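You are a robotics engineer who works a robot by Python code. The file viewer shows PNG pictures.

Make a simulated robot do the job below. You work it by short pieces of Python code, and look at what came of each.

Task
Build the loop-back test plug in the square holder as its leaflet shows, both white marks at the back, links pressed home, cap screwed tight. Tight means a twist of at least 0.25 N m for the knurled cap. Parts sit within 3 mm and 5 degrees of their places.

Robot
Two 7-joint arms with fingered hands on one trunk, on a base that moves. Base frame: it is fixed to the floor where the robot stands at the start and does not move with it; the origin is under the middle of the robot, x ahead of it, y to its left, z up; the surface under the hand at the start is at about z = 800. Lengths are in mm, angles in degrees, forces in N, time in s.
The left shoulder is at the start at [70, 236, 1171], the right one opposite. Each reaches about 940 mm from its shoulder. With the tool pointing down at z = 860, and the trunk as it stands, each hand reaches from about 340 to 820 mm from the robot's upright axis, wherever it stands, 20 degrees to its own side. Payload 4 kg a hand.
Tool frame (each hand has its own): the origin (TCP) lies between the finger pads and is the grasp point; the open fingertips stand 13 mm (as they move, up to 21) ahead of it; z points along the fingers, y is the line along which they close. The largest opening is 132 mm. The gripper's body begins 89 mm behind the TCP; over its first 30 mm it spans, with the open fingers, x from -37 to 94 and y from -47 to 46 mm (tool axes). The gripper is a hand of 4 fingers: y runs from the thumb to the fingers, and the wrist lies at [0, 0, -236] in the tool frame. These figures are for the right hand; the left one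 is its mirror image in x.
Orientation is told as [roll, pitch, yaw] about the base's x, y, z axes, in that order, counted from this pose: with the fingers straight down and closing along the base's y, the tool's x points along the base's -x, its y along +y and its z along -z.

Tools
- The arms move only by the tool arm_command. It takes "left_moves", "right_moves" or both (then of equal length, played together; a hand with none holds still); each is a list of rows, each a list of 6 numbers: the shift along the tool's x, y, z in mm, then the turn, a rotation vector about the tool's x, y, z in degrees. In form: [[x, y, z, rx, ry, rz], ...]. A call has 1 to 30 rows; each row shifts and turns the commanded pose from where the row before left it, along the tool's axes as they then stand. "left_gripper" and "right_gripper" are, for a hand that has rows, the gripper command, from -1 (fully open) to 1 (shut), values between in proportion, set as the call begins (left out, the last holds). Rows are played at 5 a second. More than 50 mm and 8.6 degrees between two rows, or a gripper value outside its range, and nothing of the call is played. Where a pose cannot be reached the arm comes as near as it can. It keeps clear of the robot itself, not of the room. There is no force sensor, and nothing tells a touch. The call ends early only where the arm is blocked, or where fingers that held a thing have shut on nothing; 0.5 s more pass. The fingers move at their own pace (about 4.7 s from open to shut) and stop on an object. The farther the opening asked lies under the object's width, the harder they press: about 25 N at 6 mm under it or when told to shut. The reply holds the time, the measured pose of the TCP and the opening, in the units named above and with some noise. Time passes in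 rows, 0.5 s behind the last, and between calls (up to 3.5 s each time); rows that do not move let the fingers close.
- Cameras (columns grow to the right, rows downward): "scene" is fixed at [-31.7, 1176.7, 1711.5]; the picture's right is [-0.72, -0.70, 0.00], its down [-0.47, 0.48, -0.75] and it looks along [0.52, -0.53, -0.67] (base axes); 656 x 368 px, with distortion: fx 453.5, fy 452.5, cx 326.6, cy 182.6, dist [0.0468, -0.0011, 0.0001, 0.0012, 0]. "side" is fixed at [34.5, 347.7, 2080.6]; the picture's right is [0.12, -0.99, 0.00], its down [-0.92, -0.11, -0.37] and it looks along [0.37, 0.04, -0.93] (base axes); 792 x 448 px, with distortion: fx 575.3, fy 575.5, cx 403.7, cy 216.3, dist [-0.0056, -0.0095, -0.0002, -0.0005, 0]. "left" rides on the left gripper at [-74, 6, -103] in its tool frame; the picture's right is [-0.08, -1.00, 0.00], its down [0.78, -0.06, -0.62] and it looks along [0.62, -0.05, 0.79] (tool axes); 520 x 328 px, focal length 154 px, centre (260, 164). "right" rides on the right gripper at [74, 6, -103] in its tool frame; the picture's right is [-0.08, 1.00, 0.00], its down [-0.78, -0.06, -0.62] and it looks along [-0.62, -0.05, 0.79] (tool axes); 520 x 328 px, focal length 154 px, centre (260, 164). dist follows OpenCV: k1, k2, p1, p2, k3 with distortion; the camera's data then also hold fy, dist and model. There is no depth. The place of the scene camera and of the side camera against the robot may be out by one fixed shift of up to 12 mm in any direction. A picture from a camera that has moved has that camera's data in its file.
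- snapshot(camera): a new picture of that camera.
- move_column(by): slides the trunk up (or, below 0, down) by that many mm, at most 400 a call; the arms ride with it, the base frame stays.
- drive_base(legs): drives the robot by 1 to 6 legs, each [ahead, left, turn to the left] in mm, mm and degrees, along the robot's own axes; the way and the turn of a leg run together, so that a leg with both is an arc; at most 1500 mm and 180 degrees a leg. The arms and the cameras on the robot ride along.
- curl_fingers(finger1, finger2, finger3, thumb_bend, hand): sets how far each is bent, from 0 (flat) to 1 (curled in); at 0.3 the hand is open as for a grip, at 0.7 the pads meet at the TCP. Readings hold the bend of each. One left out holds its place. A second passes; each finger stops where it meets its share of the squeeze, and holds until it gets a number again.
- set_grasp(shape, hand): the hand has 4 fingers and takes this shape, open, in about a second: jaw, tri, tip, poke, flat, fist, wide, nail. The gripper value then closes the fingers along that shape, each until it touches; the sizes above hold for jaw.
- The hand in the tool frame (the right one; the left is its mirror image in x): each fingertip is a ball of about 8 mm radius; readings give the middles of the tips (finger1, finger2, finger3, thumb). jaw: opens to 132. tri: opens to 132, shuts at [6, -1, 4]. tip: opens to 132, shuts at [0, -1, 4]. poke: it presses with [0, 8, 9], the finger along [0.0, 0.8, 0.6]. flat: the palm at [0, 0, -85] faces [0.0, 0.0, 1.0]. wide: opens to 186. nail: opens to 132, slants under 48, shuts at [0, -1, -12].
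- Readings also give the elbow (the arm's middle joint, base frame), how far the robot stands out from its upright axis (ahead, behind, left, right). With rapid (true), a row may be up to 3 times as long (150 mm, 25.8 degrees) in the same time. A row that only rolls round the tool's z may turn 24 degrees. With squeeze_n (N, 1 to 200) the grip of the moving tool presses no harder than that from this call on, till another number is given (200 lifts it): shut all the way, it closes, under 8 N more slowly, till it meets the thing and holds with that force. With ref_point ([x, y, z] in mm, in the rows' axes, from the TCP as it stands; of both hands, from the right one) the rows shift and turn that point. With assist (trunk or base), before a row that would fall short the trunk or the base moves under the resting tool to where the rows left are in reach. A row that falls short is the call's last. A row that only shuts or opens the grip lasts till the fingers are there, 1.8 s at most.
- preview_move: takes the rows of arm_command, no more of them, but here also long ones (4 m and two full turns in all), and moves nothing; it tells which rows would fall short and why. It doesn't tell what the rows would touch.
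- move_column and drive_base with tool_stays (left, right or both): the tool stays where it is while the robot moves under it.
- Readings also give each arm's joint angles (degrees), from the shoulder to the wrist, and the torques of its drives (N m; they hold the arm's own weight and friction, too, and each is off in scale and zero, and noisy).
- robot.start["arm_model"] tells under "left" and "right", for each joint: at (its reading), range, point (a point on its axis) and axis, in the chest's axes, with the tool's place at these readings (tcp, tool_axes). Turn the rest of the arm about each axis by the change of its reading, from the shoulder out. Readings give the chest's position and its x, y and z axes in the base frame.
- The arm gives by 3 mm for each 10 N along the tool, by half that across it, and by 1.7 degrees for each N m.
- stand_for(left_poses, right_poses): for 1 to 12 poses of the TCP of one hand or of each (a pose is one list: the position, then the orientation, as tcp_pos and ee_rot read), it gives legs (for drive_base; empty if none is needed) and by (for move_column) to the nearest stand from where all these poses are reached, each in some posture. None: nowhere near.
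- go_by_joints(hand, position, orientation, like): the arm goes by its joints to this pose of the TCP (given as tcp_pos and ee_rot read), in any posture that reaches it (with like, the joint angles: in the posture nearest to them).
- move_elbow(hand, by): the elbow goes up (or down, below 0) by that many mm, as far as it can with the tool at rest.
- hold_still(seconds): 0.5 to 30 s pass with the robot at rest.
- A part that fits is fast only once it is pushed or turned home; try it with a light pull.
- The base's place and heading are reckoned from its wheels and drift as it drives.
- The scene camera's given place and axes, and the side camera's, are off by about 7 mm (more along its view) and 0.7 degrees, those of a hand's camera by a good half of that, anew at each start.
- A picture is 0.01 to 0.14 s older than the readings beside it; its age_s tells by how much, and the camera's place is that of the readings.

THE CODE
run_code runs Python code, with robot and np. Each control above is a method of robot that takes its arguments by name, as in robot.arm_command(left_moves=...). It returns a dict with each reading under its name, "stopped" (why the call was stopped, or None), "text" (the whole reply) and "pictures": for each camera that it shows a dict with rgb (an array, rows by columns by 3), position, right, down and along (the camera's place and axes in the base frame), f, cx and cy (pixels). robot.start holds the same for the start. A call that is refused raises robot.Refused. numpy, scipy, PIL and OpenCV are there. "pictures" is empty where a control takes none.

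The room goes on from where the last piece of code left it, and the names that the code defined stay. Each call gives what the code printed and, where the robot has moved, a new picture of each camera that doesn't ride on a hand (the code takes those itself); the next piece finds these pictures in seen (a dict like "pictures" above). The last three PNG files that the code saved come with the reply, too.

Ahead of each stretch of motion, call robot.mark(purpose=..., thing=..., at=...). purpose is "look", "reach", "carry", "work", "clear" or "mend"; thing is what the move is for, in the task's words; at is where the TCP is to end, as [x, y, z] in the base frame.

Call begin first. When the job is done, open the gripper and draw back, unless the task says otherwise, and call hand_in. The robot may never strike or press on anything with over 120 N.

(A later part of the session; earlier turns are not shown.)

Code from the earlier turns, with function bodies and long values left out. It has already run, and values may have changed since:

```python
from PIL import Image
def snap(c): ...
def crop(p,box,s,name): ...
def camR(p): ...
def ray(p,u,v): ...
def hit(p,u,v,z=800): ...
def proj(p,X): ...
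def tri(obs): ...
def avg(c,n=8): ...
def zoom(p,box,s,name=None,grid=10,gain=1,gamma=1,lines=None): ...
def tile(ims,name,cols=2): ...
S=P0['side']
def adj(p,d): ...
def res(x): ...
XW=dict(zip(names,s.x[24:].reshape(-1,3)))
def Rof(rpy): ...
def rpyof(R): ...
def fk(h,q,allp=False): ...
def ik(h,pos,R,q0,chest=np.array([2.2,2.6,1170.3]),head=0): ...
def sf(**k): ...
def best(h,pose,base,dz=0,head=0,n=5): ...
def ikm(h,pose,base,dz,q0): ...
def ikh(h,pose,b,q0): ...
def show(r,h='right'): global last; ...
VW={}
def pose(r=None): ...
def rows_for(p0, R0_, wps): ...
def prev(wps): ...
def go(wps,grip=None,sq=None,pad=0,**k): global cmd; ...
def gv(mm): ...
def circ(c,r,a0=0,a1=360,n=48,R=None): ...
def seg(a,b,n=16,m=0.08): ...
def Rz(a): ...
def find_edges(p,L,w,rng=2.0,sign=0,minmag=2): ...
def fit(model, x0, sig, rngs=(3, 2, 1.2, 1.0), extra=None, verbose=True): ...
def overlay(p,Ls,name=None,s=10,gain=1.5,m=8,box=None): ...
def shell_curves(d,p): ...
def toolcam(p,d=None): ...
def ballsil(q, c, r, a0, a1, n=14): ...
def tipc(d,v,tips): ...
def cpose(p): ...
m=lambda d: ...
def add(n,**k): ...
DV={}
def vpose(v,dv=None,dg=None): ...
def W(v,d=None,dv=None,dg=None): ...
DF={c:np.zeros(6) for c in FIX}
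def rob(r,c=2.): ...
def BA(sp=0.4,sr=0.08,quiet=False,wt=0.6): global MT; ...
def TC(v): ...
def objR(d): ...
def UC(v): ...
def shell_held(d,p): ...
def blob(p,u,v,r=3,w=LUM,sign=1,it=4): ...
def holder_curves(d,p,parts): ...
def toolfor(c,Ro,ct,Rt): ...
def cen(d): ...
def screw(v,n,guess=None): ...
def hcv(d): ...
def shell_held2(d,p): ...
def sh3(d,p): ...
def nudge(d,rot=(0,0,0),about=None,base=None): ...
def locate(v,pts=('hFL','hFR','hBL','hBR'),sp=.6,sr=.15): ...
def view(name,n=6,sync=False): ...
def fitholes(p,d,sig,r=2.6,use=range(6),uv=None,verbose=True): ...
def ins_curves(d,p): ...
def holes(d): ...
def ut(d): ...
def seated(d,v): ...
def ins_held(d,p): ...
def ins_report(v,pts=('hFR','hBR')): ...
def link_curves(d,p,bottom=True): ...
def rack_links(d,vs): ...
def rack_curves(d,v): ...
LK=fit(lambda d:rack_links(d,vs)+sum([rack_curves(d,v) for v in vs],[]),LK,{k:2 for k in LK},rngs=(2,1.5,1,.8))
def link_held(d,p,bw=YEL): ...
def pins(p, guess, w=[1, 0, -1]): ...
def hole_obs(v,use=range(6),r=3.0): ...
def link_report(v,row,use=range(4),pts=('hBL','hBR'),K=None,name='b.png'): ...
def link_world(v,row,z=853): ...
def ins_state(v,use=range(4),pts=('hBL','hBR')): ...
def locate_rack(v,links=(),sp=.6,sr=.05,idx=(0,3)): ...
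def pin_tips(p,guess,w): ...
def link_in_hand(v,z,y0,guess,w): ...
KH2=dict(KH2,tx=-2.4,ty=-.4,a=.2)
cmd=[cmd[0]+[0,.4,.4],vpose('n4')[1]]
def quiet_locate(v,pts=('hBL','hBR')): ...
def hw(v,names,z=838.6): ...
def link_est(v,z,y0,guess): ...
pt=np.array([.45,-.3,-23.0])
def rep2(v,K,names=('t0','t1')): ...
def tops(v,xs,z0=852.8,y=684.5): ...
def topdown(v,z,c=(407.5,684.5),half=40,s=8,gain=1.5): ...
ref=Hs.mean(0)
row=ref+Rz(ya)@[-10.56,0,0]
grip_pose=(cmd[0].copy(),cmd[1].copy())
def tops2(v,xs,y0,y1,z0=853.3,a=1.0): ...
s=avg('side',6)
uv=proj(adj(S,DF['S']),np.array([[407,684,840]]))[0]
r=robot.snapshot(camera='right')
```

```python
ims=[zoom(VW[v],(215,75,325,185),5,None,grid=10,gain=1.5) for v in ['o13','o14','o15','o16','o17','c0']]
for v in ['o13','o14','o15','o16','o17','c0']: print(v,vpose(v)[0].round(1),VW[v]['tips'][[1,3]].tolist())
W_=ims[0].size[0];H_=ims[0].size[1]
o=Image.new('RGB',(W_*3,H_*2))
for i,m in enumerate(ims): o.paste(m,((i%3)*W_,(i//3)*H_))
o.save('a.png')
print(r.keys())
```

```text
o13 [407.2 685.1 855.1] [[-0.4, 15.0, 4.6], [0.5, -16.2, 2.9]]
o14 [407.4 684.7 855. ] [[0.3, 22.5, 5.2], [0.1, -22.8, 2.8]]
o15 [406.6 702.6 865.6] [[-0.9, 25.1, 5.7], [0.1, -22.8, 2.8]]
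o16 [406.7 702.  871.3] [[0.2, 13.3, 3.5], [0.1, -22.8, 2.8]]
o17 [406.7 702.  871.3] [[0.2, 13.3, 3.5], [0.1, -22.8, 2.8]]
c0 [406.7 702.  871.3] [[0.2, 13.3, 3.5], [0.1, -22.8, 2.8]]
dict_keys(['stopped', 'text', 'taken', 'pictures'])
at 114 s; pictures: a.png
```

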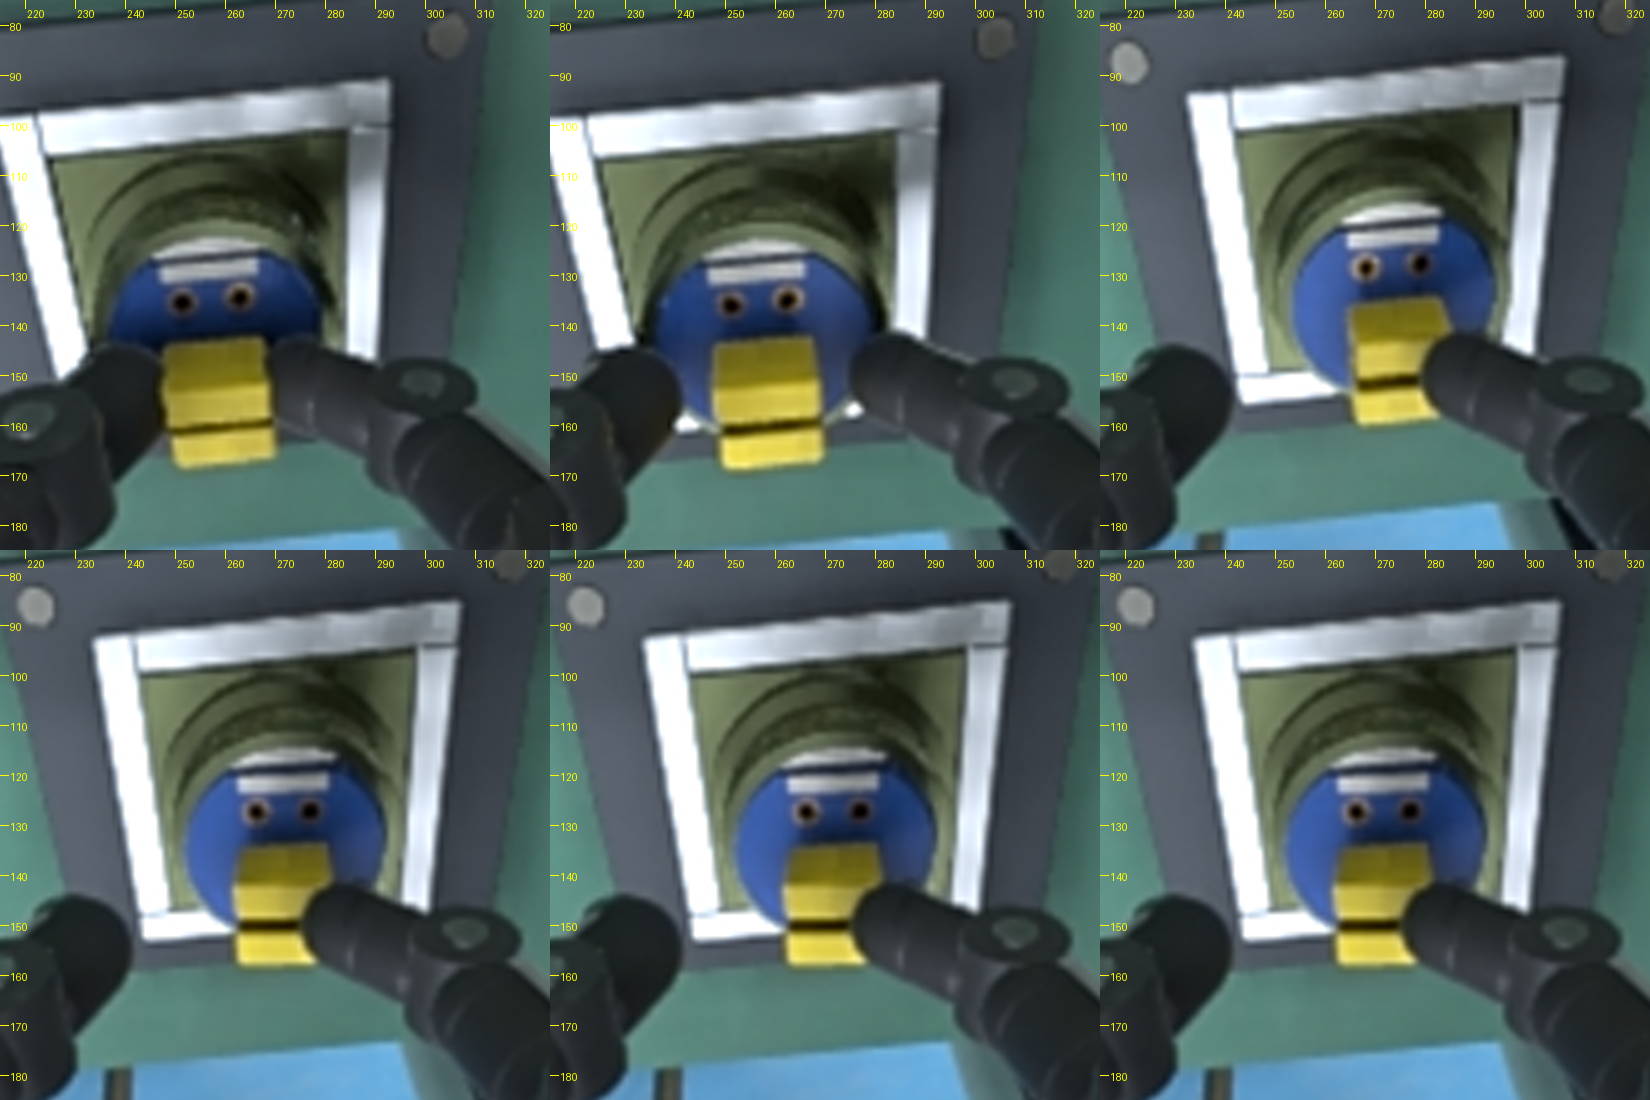

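```python
print(grip_pose)
tgt=grip_pose[0]+[0,0,18]
robot.mark(purpose='mend',thing='second link',at=[float(x) for x in tgt])
go([(cmd[0]+[0,-6,3],cmd[1],2.5),(tgt,grip_pose[1],5)],pad=1)
view('c1',6); quiet_locate('c1'); print(hw('c1',['t0','t1']))
zoom(VW['c1'],(205,75,315,185),9,'a.png',grid=10,gain=1.5)
```

```text
(array([407.0390872 , 685.89116877, 855.5092754 ]), array([[ 0.99962914,  0.02600784,  0.008073  ],
       [ 0.02632245, -0.99878429, -0.04167827],
       [ 0.00697922,  0.04187531, -0.99909847]]))
t 115.6 stop None | pos [408.0, 683.7, 872.1] rot [2.4, 0.4, -178.7] gap 28.8 
 q [99.5, -2.3, -116.5, 96.0, -64.5, 7.5, -57.8] tq [12.72, 1.74, 10.5, -1.23, -0.14, -0.02, -0.03] 
 tips [[23.0, 101.5, -11.4], [-0.9, 21.8, 5.1], [-23.1, 100.8, -10.8], [0.1, -22.8, 2.8]] bend [0.01, 0.62, 0.02, 0.61] chest [39.8, 451.7, 1269.4]
 err [ 1.  -2.2 -1.4] [ 0.   -0.   -0.21]
c1 tcp [407.71 683.87 872.7 ] [   2.42    0.38 -178.7 ] | minus cmd [ 0.67 -2.02 -0.81] [-0.02  0.02 -0.2 ]
c1 tool [407.86 684.41 872.43] [   2.41    0.38 -178.7 ] minus cmd [ 0.82 -1.48 -1.08] dv [ 0.15  0.54 -0.27  0.    0.   -0.  ]
[[416.98536761 689.31465036 838.6       ]
 [417.08137598 679.55271664 838.6       ]]
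at 116 s; pictures: scene, side, a.png
```

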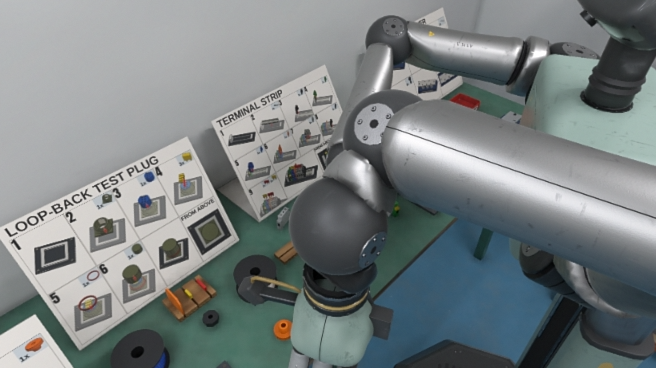

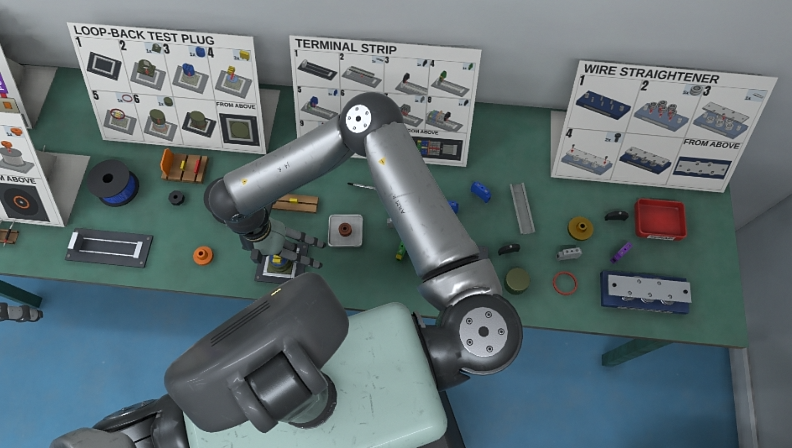

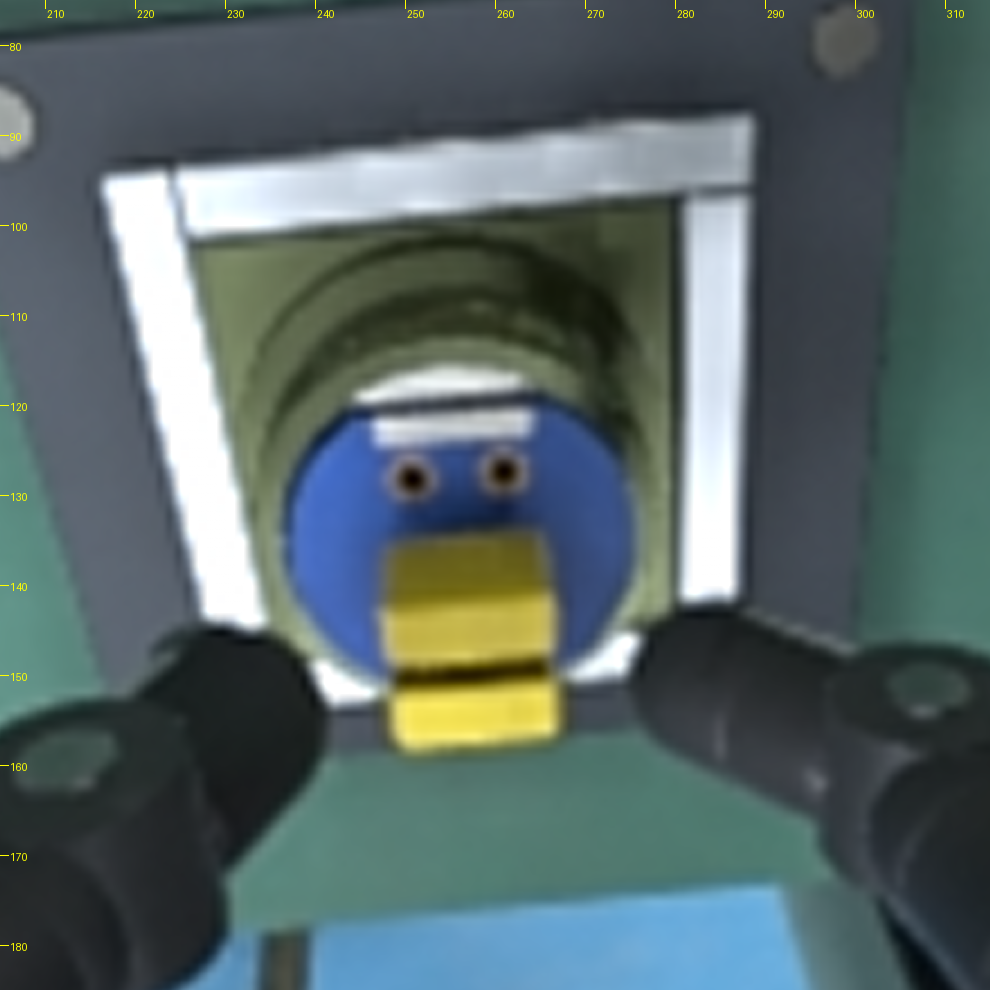

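```python
h=hw('c1',['t0','t1']); print(h.mean(0), np.degrees(np.arctan2(h[1,0]-h[0,0],h[0,1]-h[1,1])))
dx=h.mean(0)[0]-417.5
tops2('c1',[407.0+dx,396.5+dx],678,691,a=0.6)
h=hw('o14',['t0','t1']); dx=h.mean(0)[0]-417.5; print(h.mean(0)); tops2('o14',[407.0+dx,396.5+dx],678,691,a=1.5)
print(LK, KH2)
```

```text
[417.03337179 684.4336835  838.6       ] 0.5634843401573586
c1 [(853.55, 7.18), (853.15, 7.52)]
[417.49383167 684.36322926 838.6       ]
o14 [(854.05, 7.24), (853.17, 7.29)]
{'z': np.float64(825.7927179354687), 'a': np.float64(1.3273810899673144), 'T': np.float64(7.983863461171763), 'L': np.float64(17.4954788238737), 'H': np.float64(12.783316491035977), 'rx': np.float64(557.1897413360803), 'ry': np.float64(688.2239734615), 'rz': np.float64(811.1195545375978), 'ra': np.float64(1.2417926066653469), 'rw': np.float64(40.246242994891546), 'rl': np.float64(120.02037262043481), 'sl': np.float64(3.285305038485595), 'x1': np.float64(556.3697283012721), 'y1': np.float64(728.2904591367875), 'x2': np.float64(557.1774080419747), 'y2': np.float64(688.1239017736973), 'x3': np.float64(557.9539261119758), 'y3': np.float64(648.1810350789422)} {'T': np.float64(6.798841145392376), 'L': np.float64(17.121265364988112), 'H': 14.3, 'x': np.float64(0.5406726791721966), 'y': np.float64(0.4108164216096789), 'z': -0.2, 'a': 0.2, 'tx': -2.4, 'ty': -0.4}
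at 116 s; pictures: none, as the robot has not moved
```

```python
robot.mark(purpose='reach',thing='second link',at=[float(x) for x in grip_pose[0]])
go([(grip_pose[0]+[-0.3,0,0],grip_pose[1],6)],sq=8)
go([(cmd[0],cmd[1],5)],grip=gv(12.5),sq=8,pad=1)
view('c2',6); quiet_locate('c2'); print(hw('c2',['t0','t1']))
robot.mark(purpose='work',thing='second link',at=[float(x) for x in cmd[0]+[0,0,3.5]])
go([(*nudge([0,0,3.5]),1.2)])
view('c3',6); quiet_locate('c3'); print(hw('c3',['t0','t1']))
tile([zoom(VW[v],(215,90,305,180),9,None,grid=10,gain=1.5) for v in('c2','c3')],'a.png')
```

```text
t 116.8 stop None | pos [407.7, 684.4, 853.6] rot [2.4, 0.4, -178.7] gap 28.8 
 q [97.5, -3.1, -117.9, 94.4, -63.5, 6.2, -58.5] tq [12.61, 1.33, 11.22, -0.61, 0.0, -0.07, -0.02] 
 tips [[23.0, 101.5, -11.4], [-0.9, 21.8, 5.1], [-23.1, 100.8, -10.8], [0.1, -22.8, 2.8]] bend [0.01, 0.62, 0.02, 0.61] chest [39.8, 451.8, 1269.4]
 err [ 1.  -1.5 -1.9] [ 0.   -0.   -0.21]
t 118.5 stop None | pos [407.9, 683.8, 855.6] rot [2.4, 0.4, -178.7] gap 16.8 
 q [97.5, -2.9, -117.8, 94.7, -63.5, 6.0, -58.4] tq [12.79, 1.72, 10.17, -0.65, -0.03, 0.03, -0.05] 
 tips [[23.0, 88.0, -0.3], [-0.5, 14.6, 4.1], [-23.0, 85.6, 0.0], [0.8, -16.8, 2.7]] bend [0.16, 0.67, 0.18, 0.65] chest [39.7, 451.7, 1269.3]
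 err [ 1.2 -2.1  0.1] [ 0.   -0.   -0.21]
c2 tcp [407.61 683.1  855.12] [   2.45    0.4  -178.68] | minus cmd [ 0.87 -2.79 -0.39] [-0.05 -0.   -0.19]
c2 tool [407.07 683.72 854.33] [   2.44    0.39 -178.66] minus cmd [ 0.33 -2.17 -1.18] dv [-0.54  0.63 -0.79  0.01  0.01  0.02]
[[416.74656876 689.09835652 838.6       ]
 [416.61755182 679.0803181  838.6       ]]
t 119.4 stop None | pos [405.5, 684.1, 857.7] rot [2.4, 0.4, -178.7] gap 16.8 
 q [97.8, -3.0, -117.5, 94.8, -63.7, 6.3, -58.3] tq [13.1, 0.43, 9.73, -0.93, 0.05, 0.06, -0.11] 
 tips [[23.2, 77.8, 4.4], [-0.5, 14.6, 4.1], [-23.3, 79.4, 2.8], [0.8, -16.8, 2.7]] bend [0.26, 0.67, 0.26, 0.65] chest [39.7, 451.7, 1269.3]
 err [-1.2 -1.8 -1.3] [ 0.   -0.   -0.21]
c3 tcp [405.39 684.02 857.77] [   2.41    0.48 -178.68] | minus cmd [-1.34 -1.87 -1.24] [-0.   -0.08 -0.18]
c3 tool [406.49 684.77 857.5 ] [   2.4     0.48 -178.66] minus cmd [-0.24 -1.12 -1.5 ] dv [ 1.1   0.75 -0.26  0.01 -0.01  0.02]
[[414.47391009 690.33261912 838.6       ]
 [414.35494692 680.02791954 838.6       ]]
at 119 s; pictures: scene, side, a.png
```

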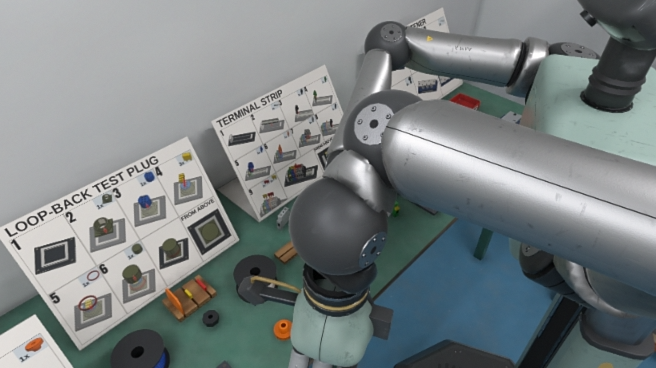

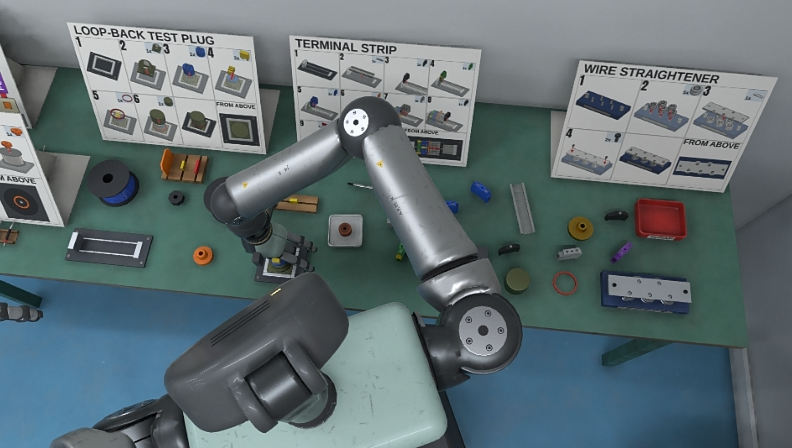

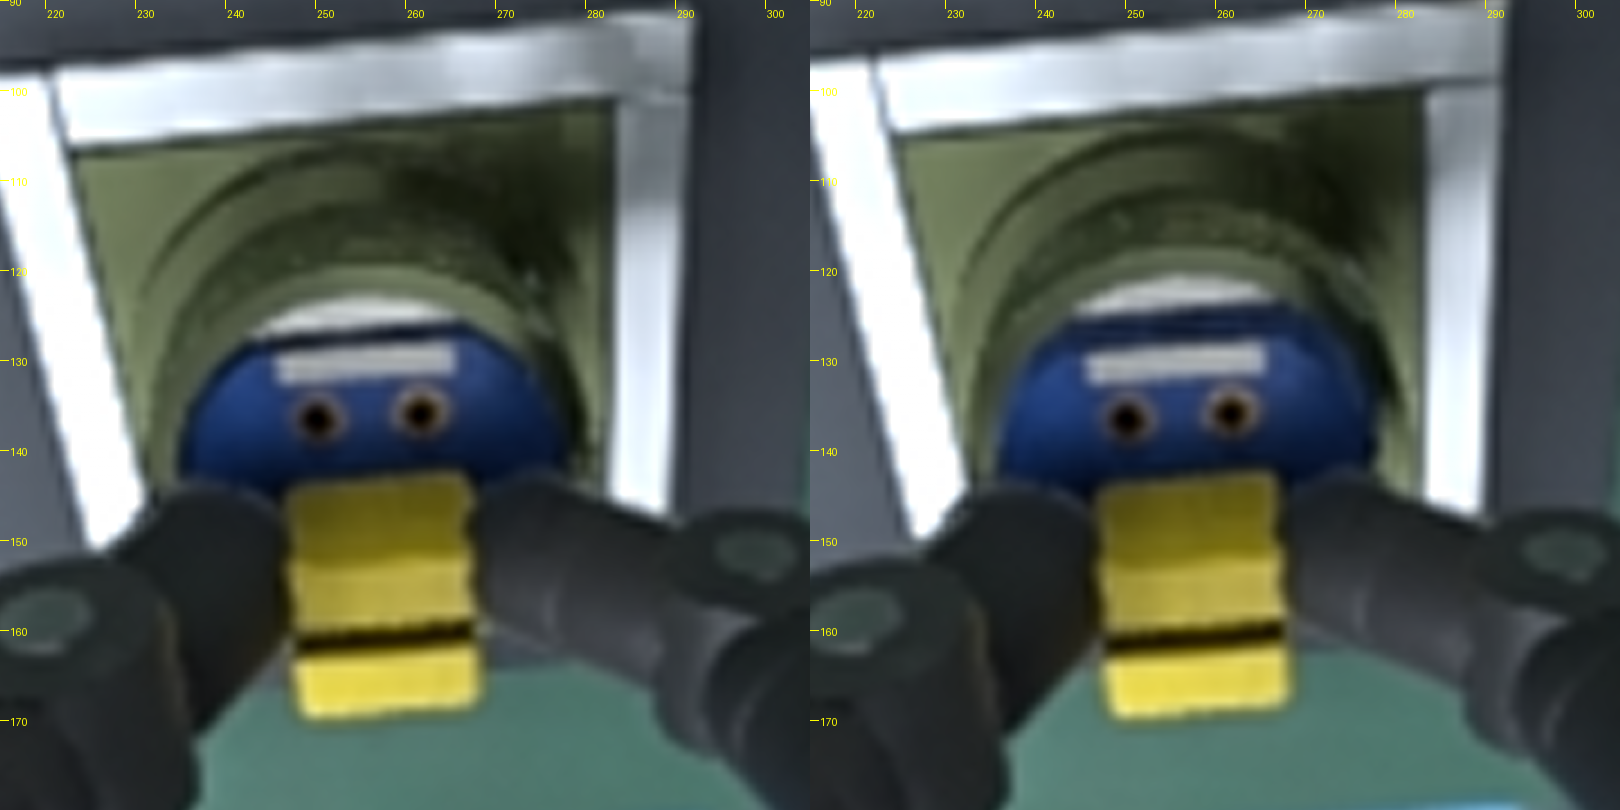

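```python
for v in ['k1','k2','k3','k4','n1','n2','n3','n4','o1','o2','o3','o4','o5','o6','o7','o8','o9','o10','o11','o12']: print(v,vpose(v)[0].round(1),rpyof(vpose(v)[1]).round(1),'cmd',VW[v]['cmd'][0].round(1),rpyof(VW[v]['cmd'][1]).round(1),VW[v]['gap'])
tile([zoom(VW[v],(150,60,370,230),3.5,None,grid=20,gain=1.3) for v in('n1','n2','n3','n4')],'a.png')
print(pt,row,ref)
```

```text
k1 [558.1 648.1 872.5] [ 3.000e-01 -1.000e-01 -1.783e+02] cmd [558.  648.3 872. ] [   0.     0.  -178.6] 31.7
k2 [558.6 649.4 825.8] [  -0.5   -0.  -178.8] cmd [558.  647.7 825.2] [   0.     0.  -178.7] 31.7
k3 [557.1 646.2 825.8] [  -0.4   -0.  -178.8] cmd [557.3 645.9 825.2] [   0.     0.  -178.7] 15.7
k4 [551.2 648.2 869.4] [  -0.4   -0.  -178.8] cmd [552.3 647.9 870.2] [   0.     0.  -178.7] 15.6
n1 [556.1 730.9 850.4] [ 3.000e-01 -1.000e-01 -1.789e+02] cmd [556.4 730.3 850. ] [   0.     0.  -178.7] 25.8
n2 [556.5 730.2 826.3] [ 1.000e-01  0.000e+00 -1.789e+02] cmd [556.6 729.9 825.4] [   0.     0.  -178.7] 25.7
n3 [556.5 730.2 826.3] [ 1.000e-01 -0.000e+00 -1.789e+02] cmd [556.6 729.9 825.4] [   0.     0.  -178.7] 16.2
n4 [548.2 726.  874.4] [ 1.000e-01 -0.000e+00 -1.789e+02] cmd [548.6 724.9 873.4] [   0.     0.  -178.7] 16.2
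o1 [406.4 683.8 870.7] [  2.4   0.2 179.2] cmd [407.3 684.7 870.6] [  2.4   0.4 179. ] 16.2
o2 [407.1 684.7 863.4] [  2.4   0.2 179.2] cmd [407.8 685.5 863.2] [  2.4   0.4 179. ] 16.2
o3 [407.6 685.2 858.7] [  2.4   0.2 179.1] cmd [407.8 685.6 858.4] [  2.4   0.4 179. ] 16.2
o4 [407.2 685.3 853. ] [  2.    0.4 179.1] cmd [407.5 685.6 849.4] [  2.4   0.4 179. ] 16.5
o5 [407.6 684.3 855.3] [  2.4   0.3 179.1] cmd [407.5 685.6 855.7] [  2.4   0.4 179. ] 15.0
o6 [407.2 684.4 857.4] [  2.4   0.3 179.1] cmd [407.5 685.9 857.9] [  2.4   0.4 179. ] 15.0
o7 [407.2 684.6 865.6] [  2.4   0.3 179.1] cmd [407.5 685.9 865.9] [  2.4   0.4 179. ] 15.0
o8 [407.3 684.3 863.5] [   2.4    0.4 -178.7] cmd [407.5 685.8 863.5] [   2.4    0.4 -178.5] 14.6
o9 [407.2 684.5 857.6] [   2.4    0.4 -178.7] cmd [407.3 685.9 858. ] [   2.4    0.4 -178.5] 14.6
o10 [407.4 686.  852.4] [   1.9    0.4 -178.6] cmd [407.3 685.9 846. ] [   2.4    0.4 -178.5] 17.2
o11 [407.2 684.2 856.5] [   2.4    0.4 -178.7] cmd [407.3 685.9 857. ] [   2.4    0.4 -178.5] 15.9
o12 [408.1 684.6 863.3] [   2.5    0.4 -178.7] cmd [407.3 685.9 864.2] [   2.4    0.4 -178.5] 15.9
[  0.45  -0.3  -23.  ] [407.42468577 683.89474059 838.6       ] [417.98157234 684.15115033 838.6       ]
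at 119 s; pictures: a.png
```

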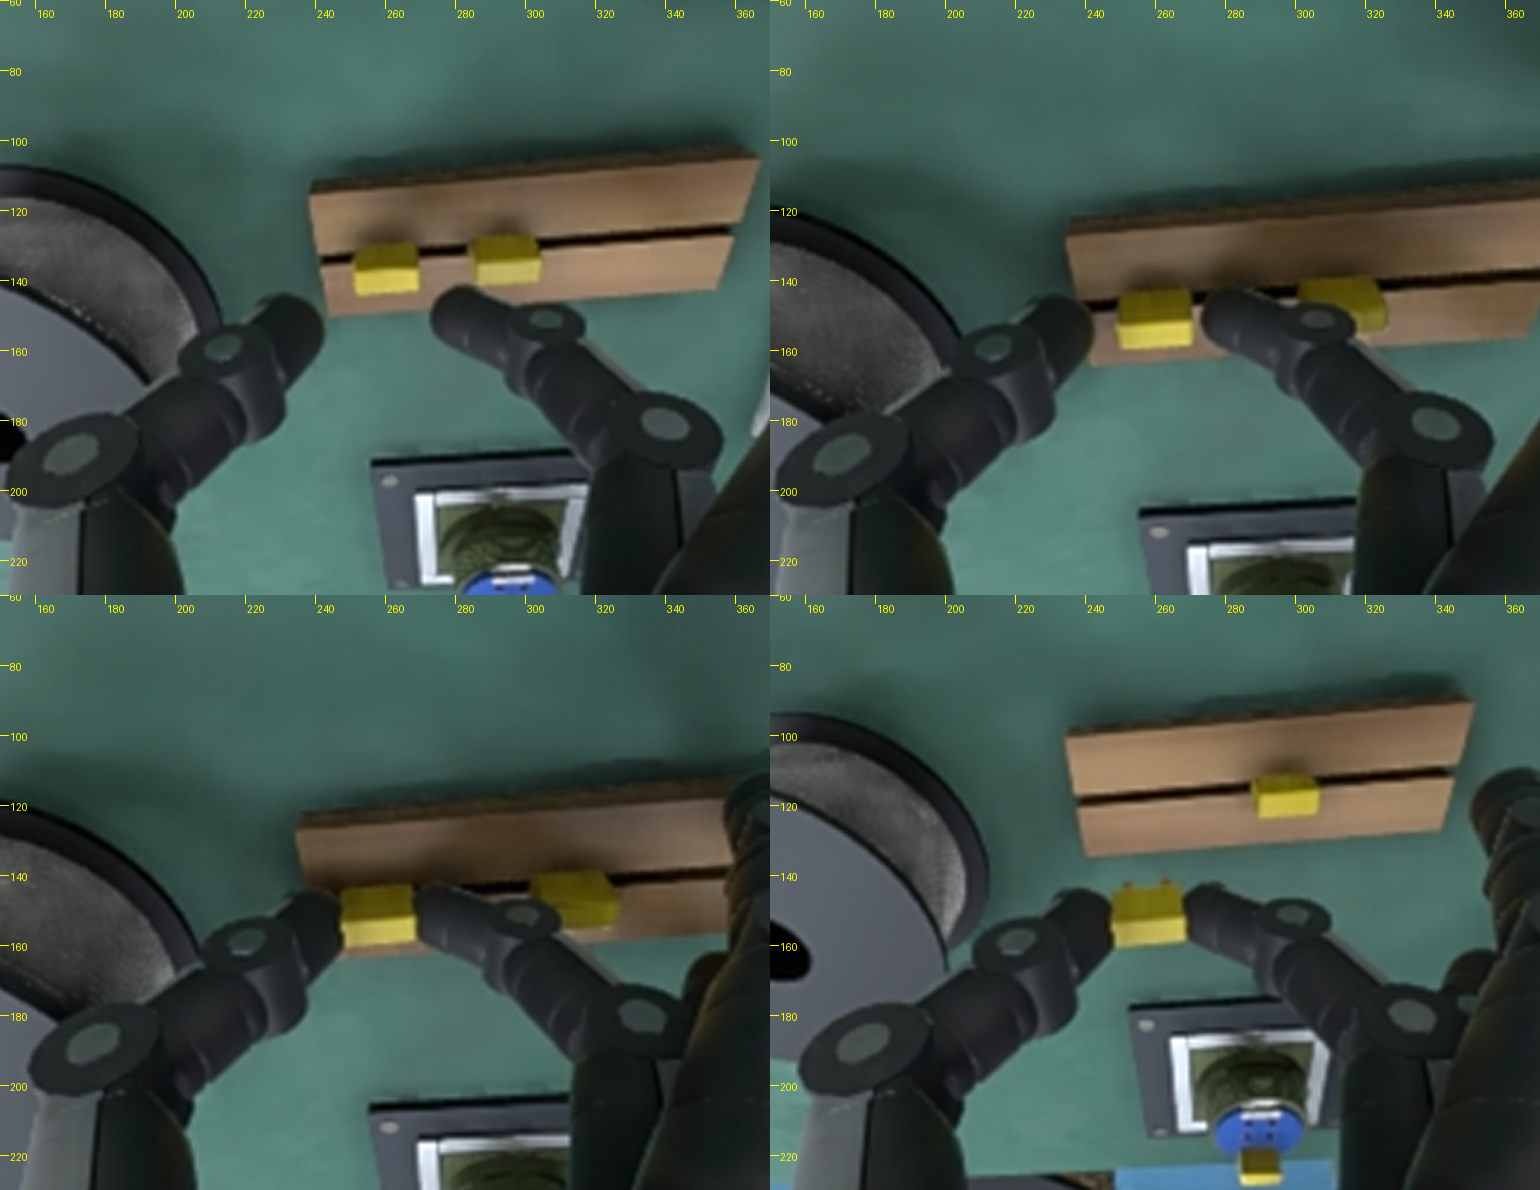

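```python
p=W('n4'); L3=fit(lambda d:link_curves(d,p,False),dict(LK,x=557.2,y=685,T=7.3),dict(x=2,y=4,a=3,L=.5,T=.5),rngs=(3,2,1.2,.8))
c0=cmd[0].copy()
robot.mark(purpose='work',thing='second link',at=[float(x) for x in c0+[0,0,-3.7]])
go([(*nudge([0.2,0,-3.7]),1.3)])
robot.mark(purpose='clear',thing='second link',at=[float(x) for x in cmd[0]])
go([(cmd[0],cmd[1],5)],grip=gv(26))
view('c4',4); quiet_locate('c4'); print(hw('c4',['t0','t1']))
zoom(VW['c4'],(215,90,305,180),9,'a.png',grid=10,gain=1.5)
```

```text
a=2.33±0.95 T=7.44±0.14 L=17.30±0.16 x=556.48±0.07 y=684.08±0.09
  curves: [(10, 0.15), (10, 0.1), (5, 0.01), (5, 0.09)]
t 120.2 stop None | pos [407.8, 684.2, 854.7] rot [2.4, 0.4, -178.7] gap 16.8 
 q [97.5, -3.0, -117.8, 94.5, -63.5, 6.2, -58.5] tq [12.82, 0.92, 11.13, -1.86, 0.09, -0.1, 0.0] 
 tips [[23.2, 77.8, 4.4], [-0.5, 14.6, 4.1], [-22.4, 76.9, 3.5], [0.8, -16.8, 2.7]] bend [0.26, 0.67, 0.27, 0.65] chest [39.7, 451.7, 1269.3]
 err [ 0.9 -1.7 -0.6] [ 0.   -0.   -0.21]
t 121.7 stop None | pos [407.8, 684.3, 854.9] rot [2.4, 0.4, -178.7] gap 26.4 
 q [97.6, -3.0, -117.8, 94.5, -63.5, 6.2, -58.5] tq [12.52, 1.27, 10.24, -0.9, 0.02, 0.05, -0.11] 
 tips [[23.1, 95.2, -5.1], [0.1, 19.5, 5.1], [-22.8, 98.1, -7.6], [-0.1, -21.3, 3.7]] bend [0.08, 0.63, 0.07, 0.62] chest [39.7, 451.7, 1269.4]
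 err [ 0.9 -1.6 -0.4] [ 0.   -0.   -0.21]
c4 tcp [407.01 684.57 855.16] [   2.39    0.41 -178.7 ] | minus cmd [ 0.08 -1.32 -0.15] [ 0.01 -0.01 -0.21]
c4 tool [407.41 684.37 854.88] [   2.39    0.41 -178.71] minus cmd [ 0.47 -1.52 -0.43] dv [ 0.4  -0.2  -0.28 -0.   -0.   -0.01]
[[417.29921434 689.5244603  838.6       ]
 [417.44990048 679.63579598 838.6       ]]
at 122 s; pictures: scene, side, a.png
```

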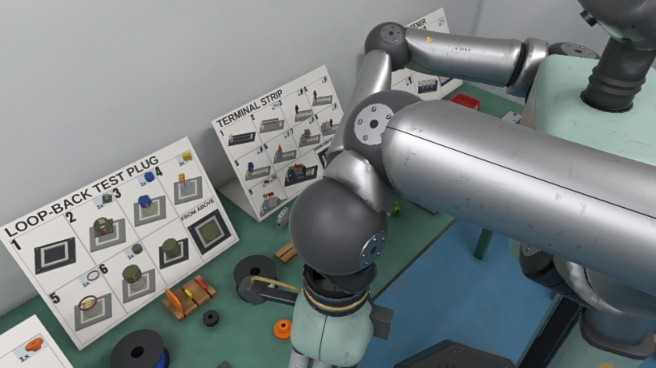

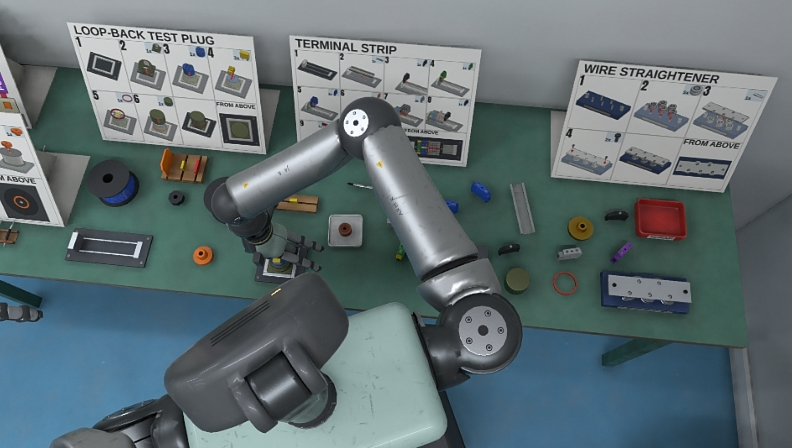

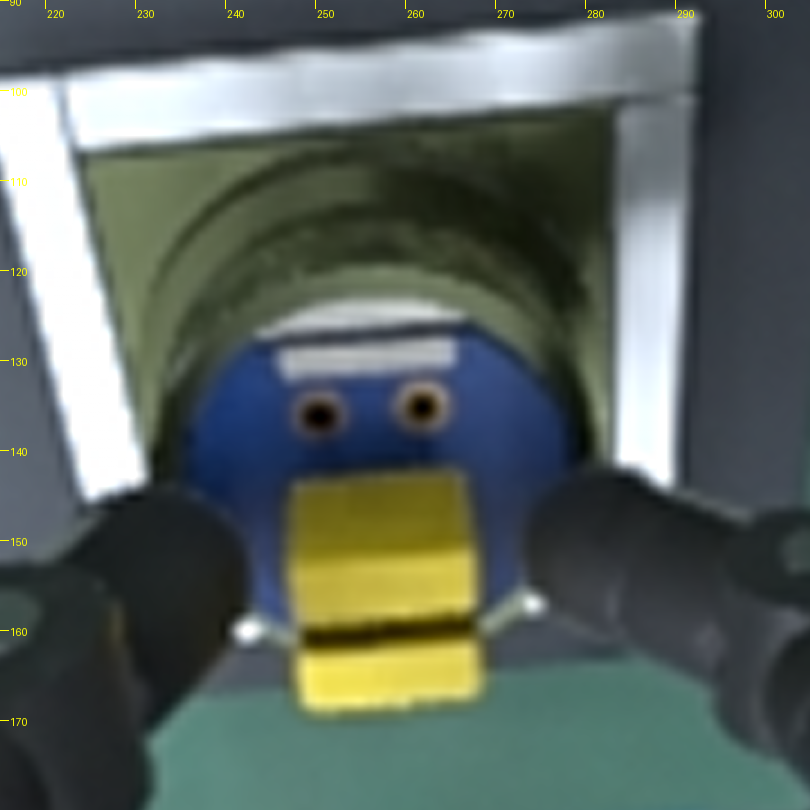

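```python
robot.mark(purpose='reach',thing='third link',at=[557.2,684.8,826.5])
Rl=[0,0,181.3]
go([(cmd[0]+[4,0,22],cmd[1],11),((470,685.5,880),[1.2,.2,181.4],32),((540,685,868),Rl,36),((557.2,684.8,848),Rl,14)],pad=1)
view('p1',6); locate_rack('p1')
p=W('p1'); L3=fit(lambda d:link_curves(d,p,False),dict(LK,x=557.2,y=684.3,T=7.3),dict(x=2,y=4,a=3,L=.5,T=.5),rngs=(3,2,1.2,.8))
zoom(W('p1'),(190,90,330,180),7,'a.png',grid=10,gain=1.3,lines=[c[1] for c in link_curves(L3,p,False)])
```

```text
t 124.0 stop None | pos [558.3, 683.7, 847.3] rot [0.0, -0.2, -178.5] gap 26.6 
 q [96.6, 2.6, -124.0, 74.5, -58.6, 14.9, -81.3] tq [14.74, 0.68, 9.71, -1.57, 0.04, -0.05, 0.01] 
 tips [[23.1, 101.9, -11.7], [-0.2, 20.6, 5.0], [-22.2, 101.4, -12.5], [-0.1, -21.3, 3.7]] bend [0.01, 0.63, 0.01, 0.62] chest [40.9, 453.0, 1270.2]
 err [ 1.1 -1.1 -0.7] [-0.   0.2  0.2]
p1 tcp [559.   683.43 846.48] [ 1.0000e-02 -1.2000e-01 -1.7855e+02] | minus cmd [ 1.8  -1.37 -1.52] [-0.01  0.12  0.15]
a=-0.35±0.10 b=0.15±0.10 c=0.97±0.19 d=-0.00±0.05 e=-0.00±0.05 f=-0.01±0.05
  curves: [(20, 0.1), (5, 0.0), (6, 0.05)]
p1 tool [558.65 683.58 847.45] [ 1.0000e-02 -1.2000e-01 -1.7856e+02] minus cmd [ 1.45 -1.22 -0.55]
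a=1.30±0.92 T=7.15±0.13 L=16.99±0.16 x=556.98±0.07 y=683.13±0.08
  curves: [(10, 0.05), (10, 0.1), (5, 0.11), (5, 0.0)]
at 124 s; pictures: scene, side, a.png
```

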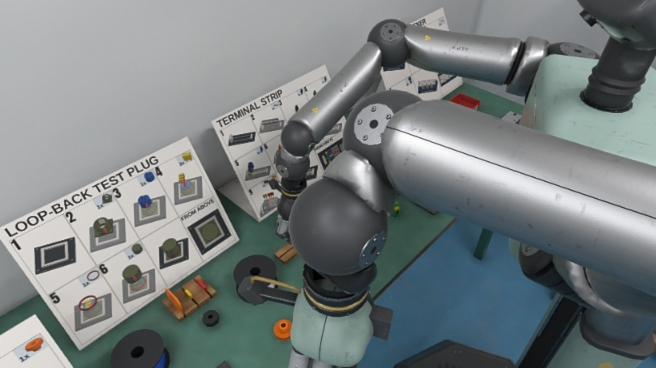

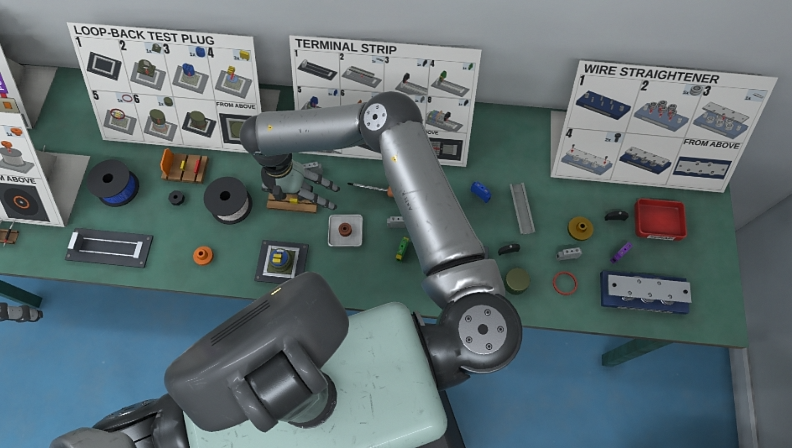

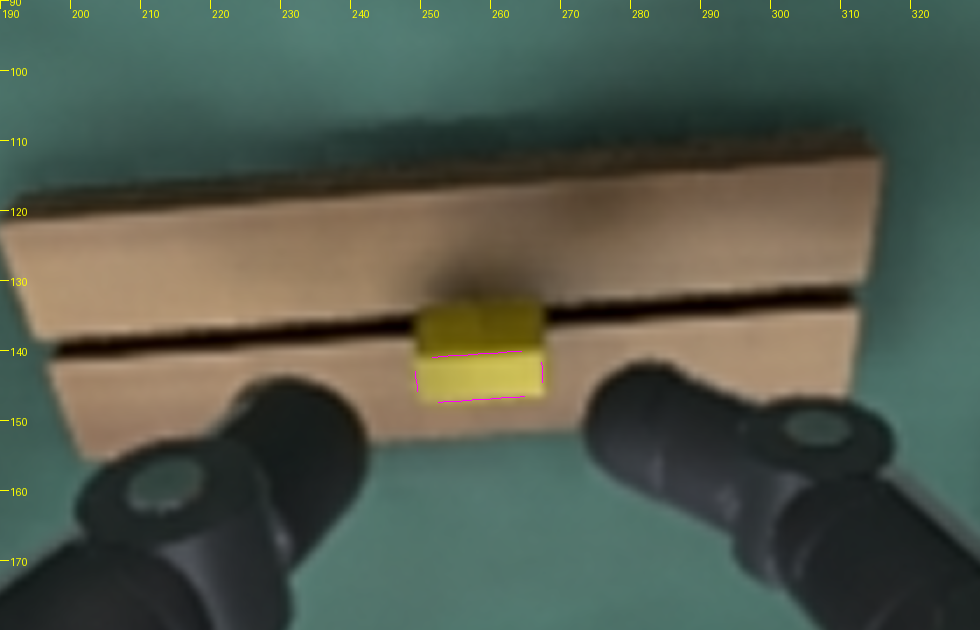

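```python
go([(*nudge([-1.2,0,-14]),7),(*nudge([-1.2,0,-20.9]),4)])
view('p2',6); locate_rack('p2')
p=W('p2'); L3=fit(lambda d:link_curves(d,p,False),dict(L3),dict(x=2,y=4,a=3,L=.5,T=.5),rngs=(3,2,1.2,.8))
tile([zoom(W(v),(215,115,305,180),9,None,grid=10,gain=1.3) for v in('p2','n2')],'a.png')
```

```text
t 125.5 stop None | pos [557.9, 683.1, 826.1] rot [0.0, -0.1, -178.6] gap 26.5 
 q [94.4, 1.9, -124.9, 72.9, -57.4, 13.8, -81.7] tq [15.06, 0.77, 9.62, -1.74, 0.02, -0.07, -0.04] 
 tips [[23.1, 101.9, -11.7], [-0.2, 20.6, 5.0], [-22.2, 101.4, -12.5], [-0.2, -21.4, 2.5]] bend [0.01, 0.63, 0.01, 0.62] chest [40.7, 452.9, 1270.2]
 err [ 1.9 -1.7 -1. ] [-0.   0.1  0.1]
p2 tcp [557.51 682.8  826.3 ] [-1.0000e-02 -1.0000e-02 -1.7858e+02] | minus cmd [ 1.51 -2.   -0.8 ] [0.01 0.01 0.12]
a=-0.06±0.09 b=1.18±0.09 c=0.21±0.14 d=-0.00±0.05 e=0.00±0.05 f=-0.01±0.05
  curves: [(20, 0.11), (5, 0.06), (6, 0.09)]
p2 tool [557.44 683.98 826.51] [-1.000e-02 -1.000e-02 -1.786e+02] minus cmd [ 1.44 -0.82 -0.59]
a=1.37±0.93 T=7.05±0.13 L=16.75±0.14 x=557.03±0.07 y=683.00±0.07
  curves: [(10, 0.04), (10, 0.11), (5, 0.13), (5, 0.08)]
at 125 s; pictures: scene, side, a.png
```

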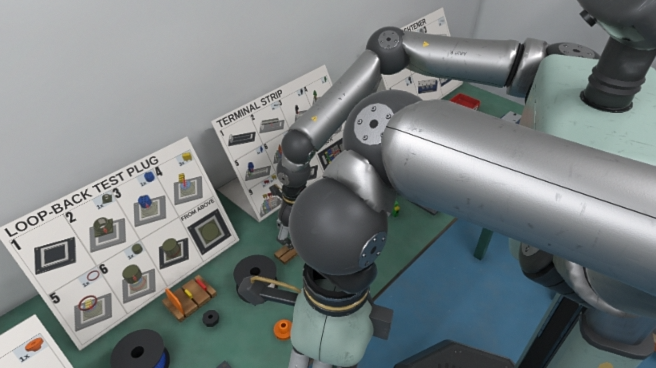

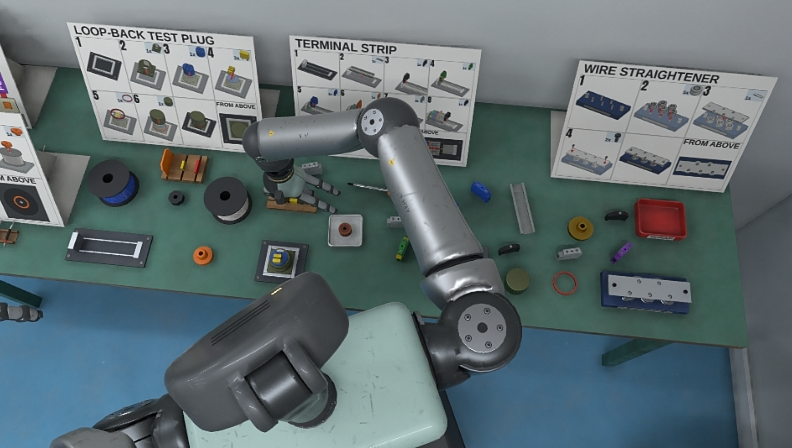

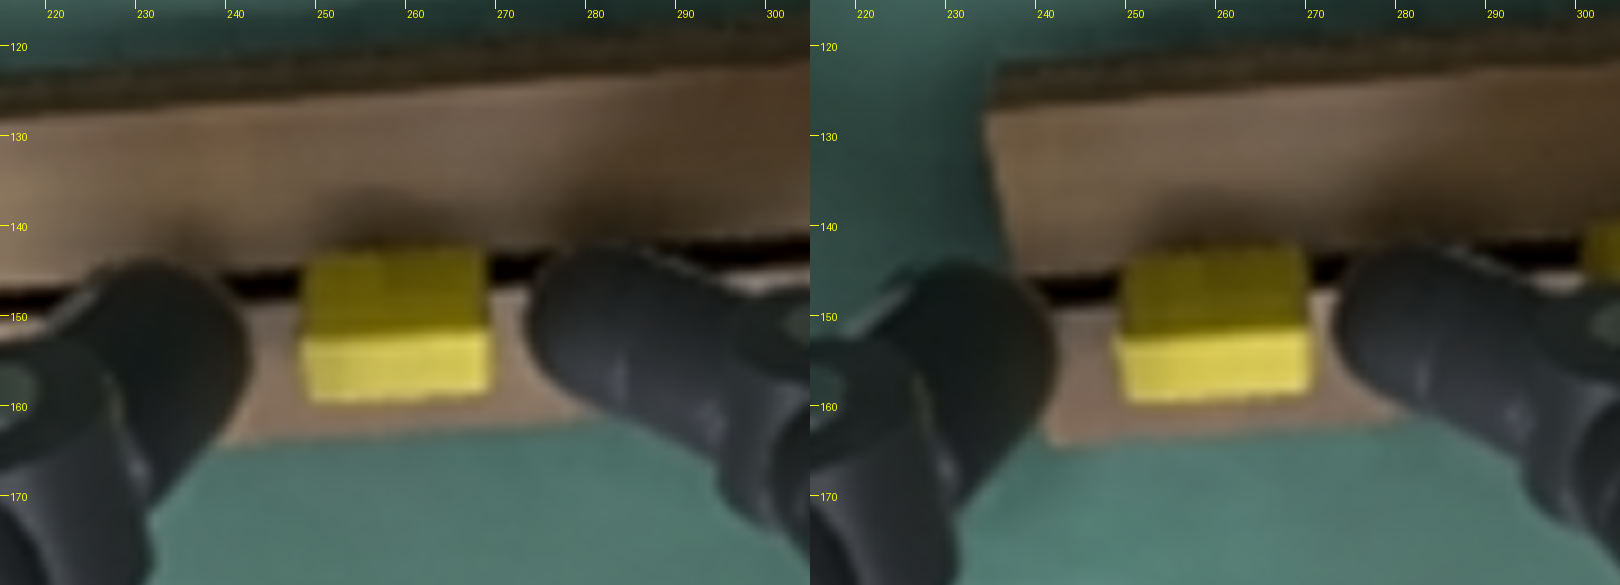

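```python
go([(cmd[0],cmd[1],5)],grip=gv(12.5),sq=8,pad=1)
view('p3',4); DV['p3']=DV['p2']*0
robot.mark(purpose='carry',thing='third link',at=[417.5,684.8,854.])
c0=cmd[0].copy()
go([(c0+[0,0,14],cmd[1],5),(c0+[-10,0,48],cmd[1],12)])
view('p4',8)
tile([zoom(VW[v],(230,125,290,170),13,None,grid=5,gain=1.3) for v in('p3','n3','p4','n4')],'a.png')
```

```text
t 127.0 stop None | pos [556.4, 684.4, 826.1] rot [0.0, -0.1, -178.6] gap 16.6 
 q [94.4, 1.9, -124.8, 73.1, -57.4, 13.7, -81.6] tq [14.81, 0.51, 9.03, -1.98, 0.07, -0.03, 0.0] 
 tips [[22.2, 88.2, -2.1], [-0.3, 15.4, 4.4], [-22.9, 85.8, 0.0], [0.0, -15.7, 3.1]] bend [0.16, 0.66, 0.16, 0.65] chest [40.7, 453.0, 1270.2]
 err [ 0.4 -0.4 -1. ] [-0.   0.1  0.1]
p3 tcp [555.68 683.54 826.73] [-8.000e-02 -3.000e-02 -1.786e+02] | minus cmd [-0.32 -1.26 -0.37] [0.08 0.03 0.1 ]
t 128.6 stop None | pos [547.0, 682.7, 874.7] rot [-0.1, 0.0, -178.6] gap 16.6 
 q [100.4, 3.4, -123.0, 79.4, -59.5, 15.7, -78.1] tq [14.33, 0.66, 9.22, -2.85, 0.01, 0.08, -0.05] 
 tips [[23.0, 77.1, 3.9], [-0.3, 15.4, 4.4], [-23.6, 87.4, -0.4], [0.0, -15.7, 3.1]] bend [0.27, 0.66, 0.16, 0.65] chest [41.2, 451.3, 1269.3]
 err [ 1.  -2.1 -0.4] [0.1 0.  0.1]
p4 tcp [546.28 683.88 874.66] [-1.0000e-01 -0.0000e+00 -1.7859e+02] | minus cmd [ 0.28 -0.92 -0.44] [0.1  0.01 0.11]
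at 129 s; pictures: scene, side, a.png
```

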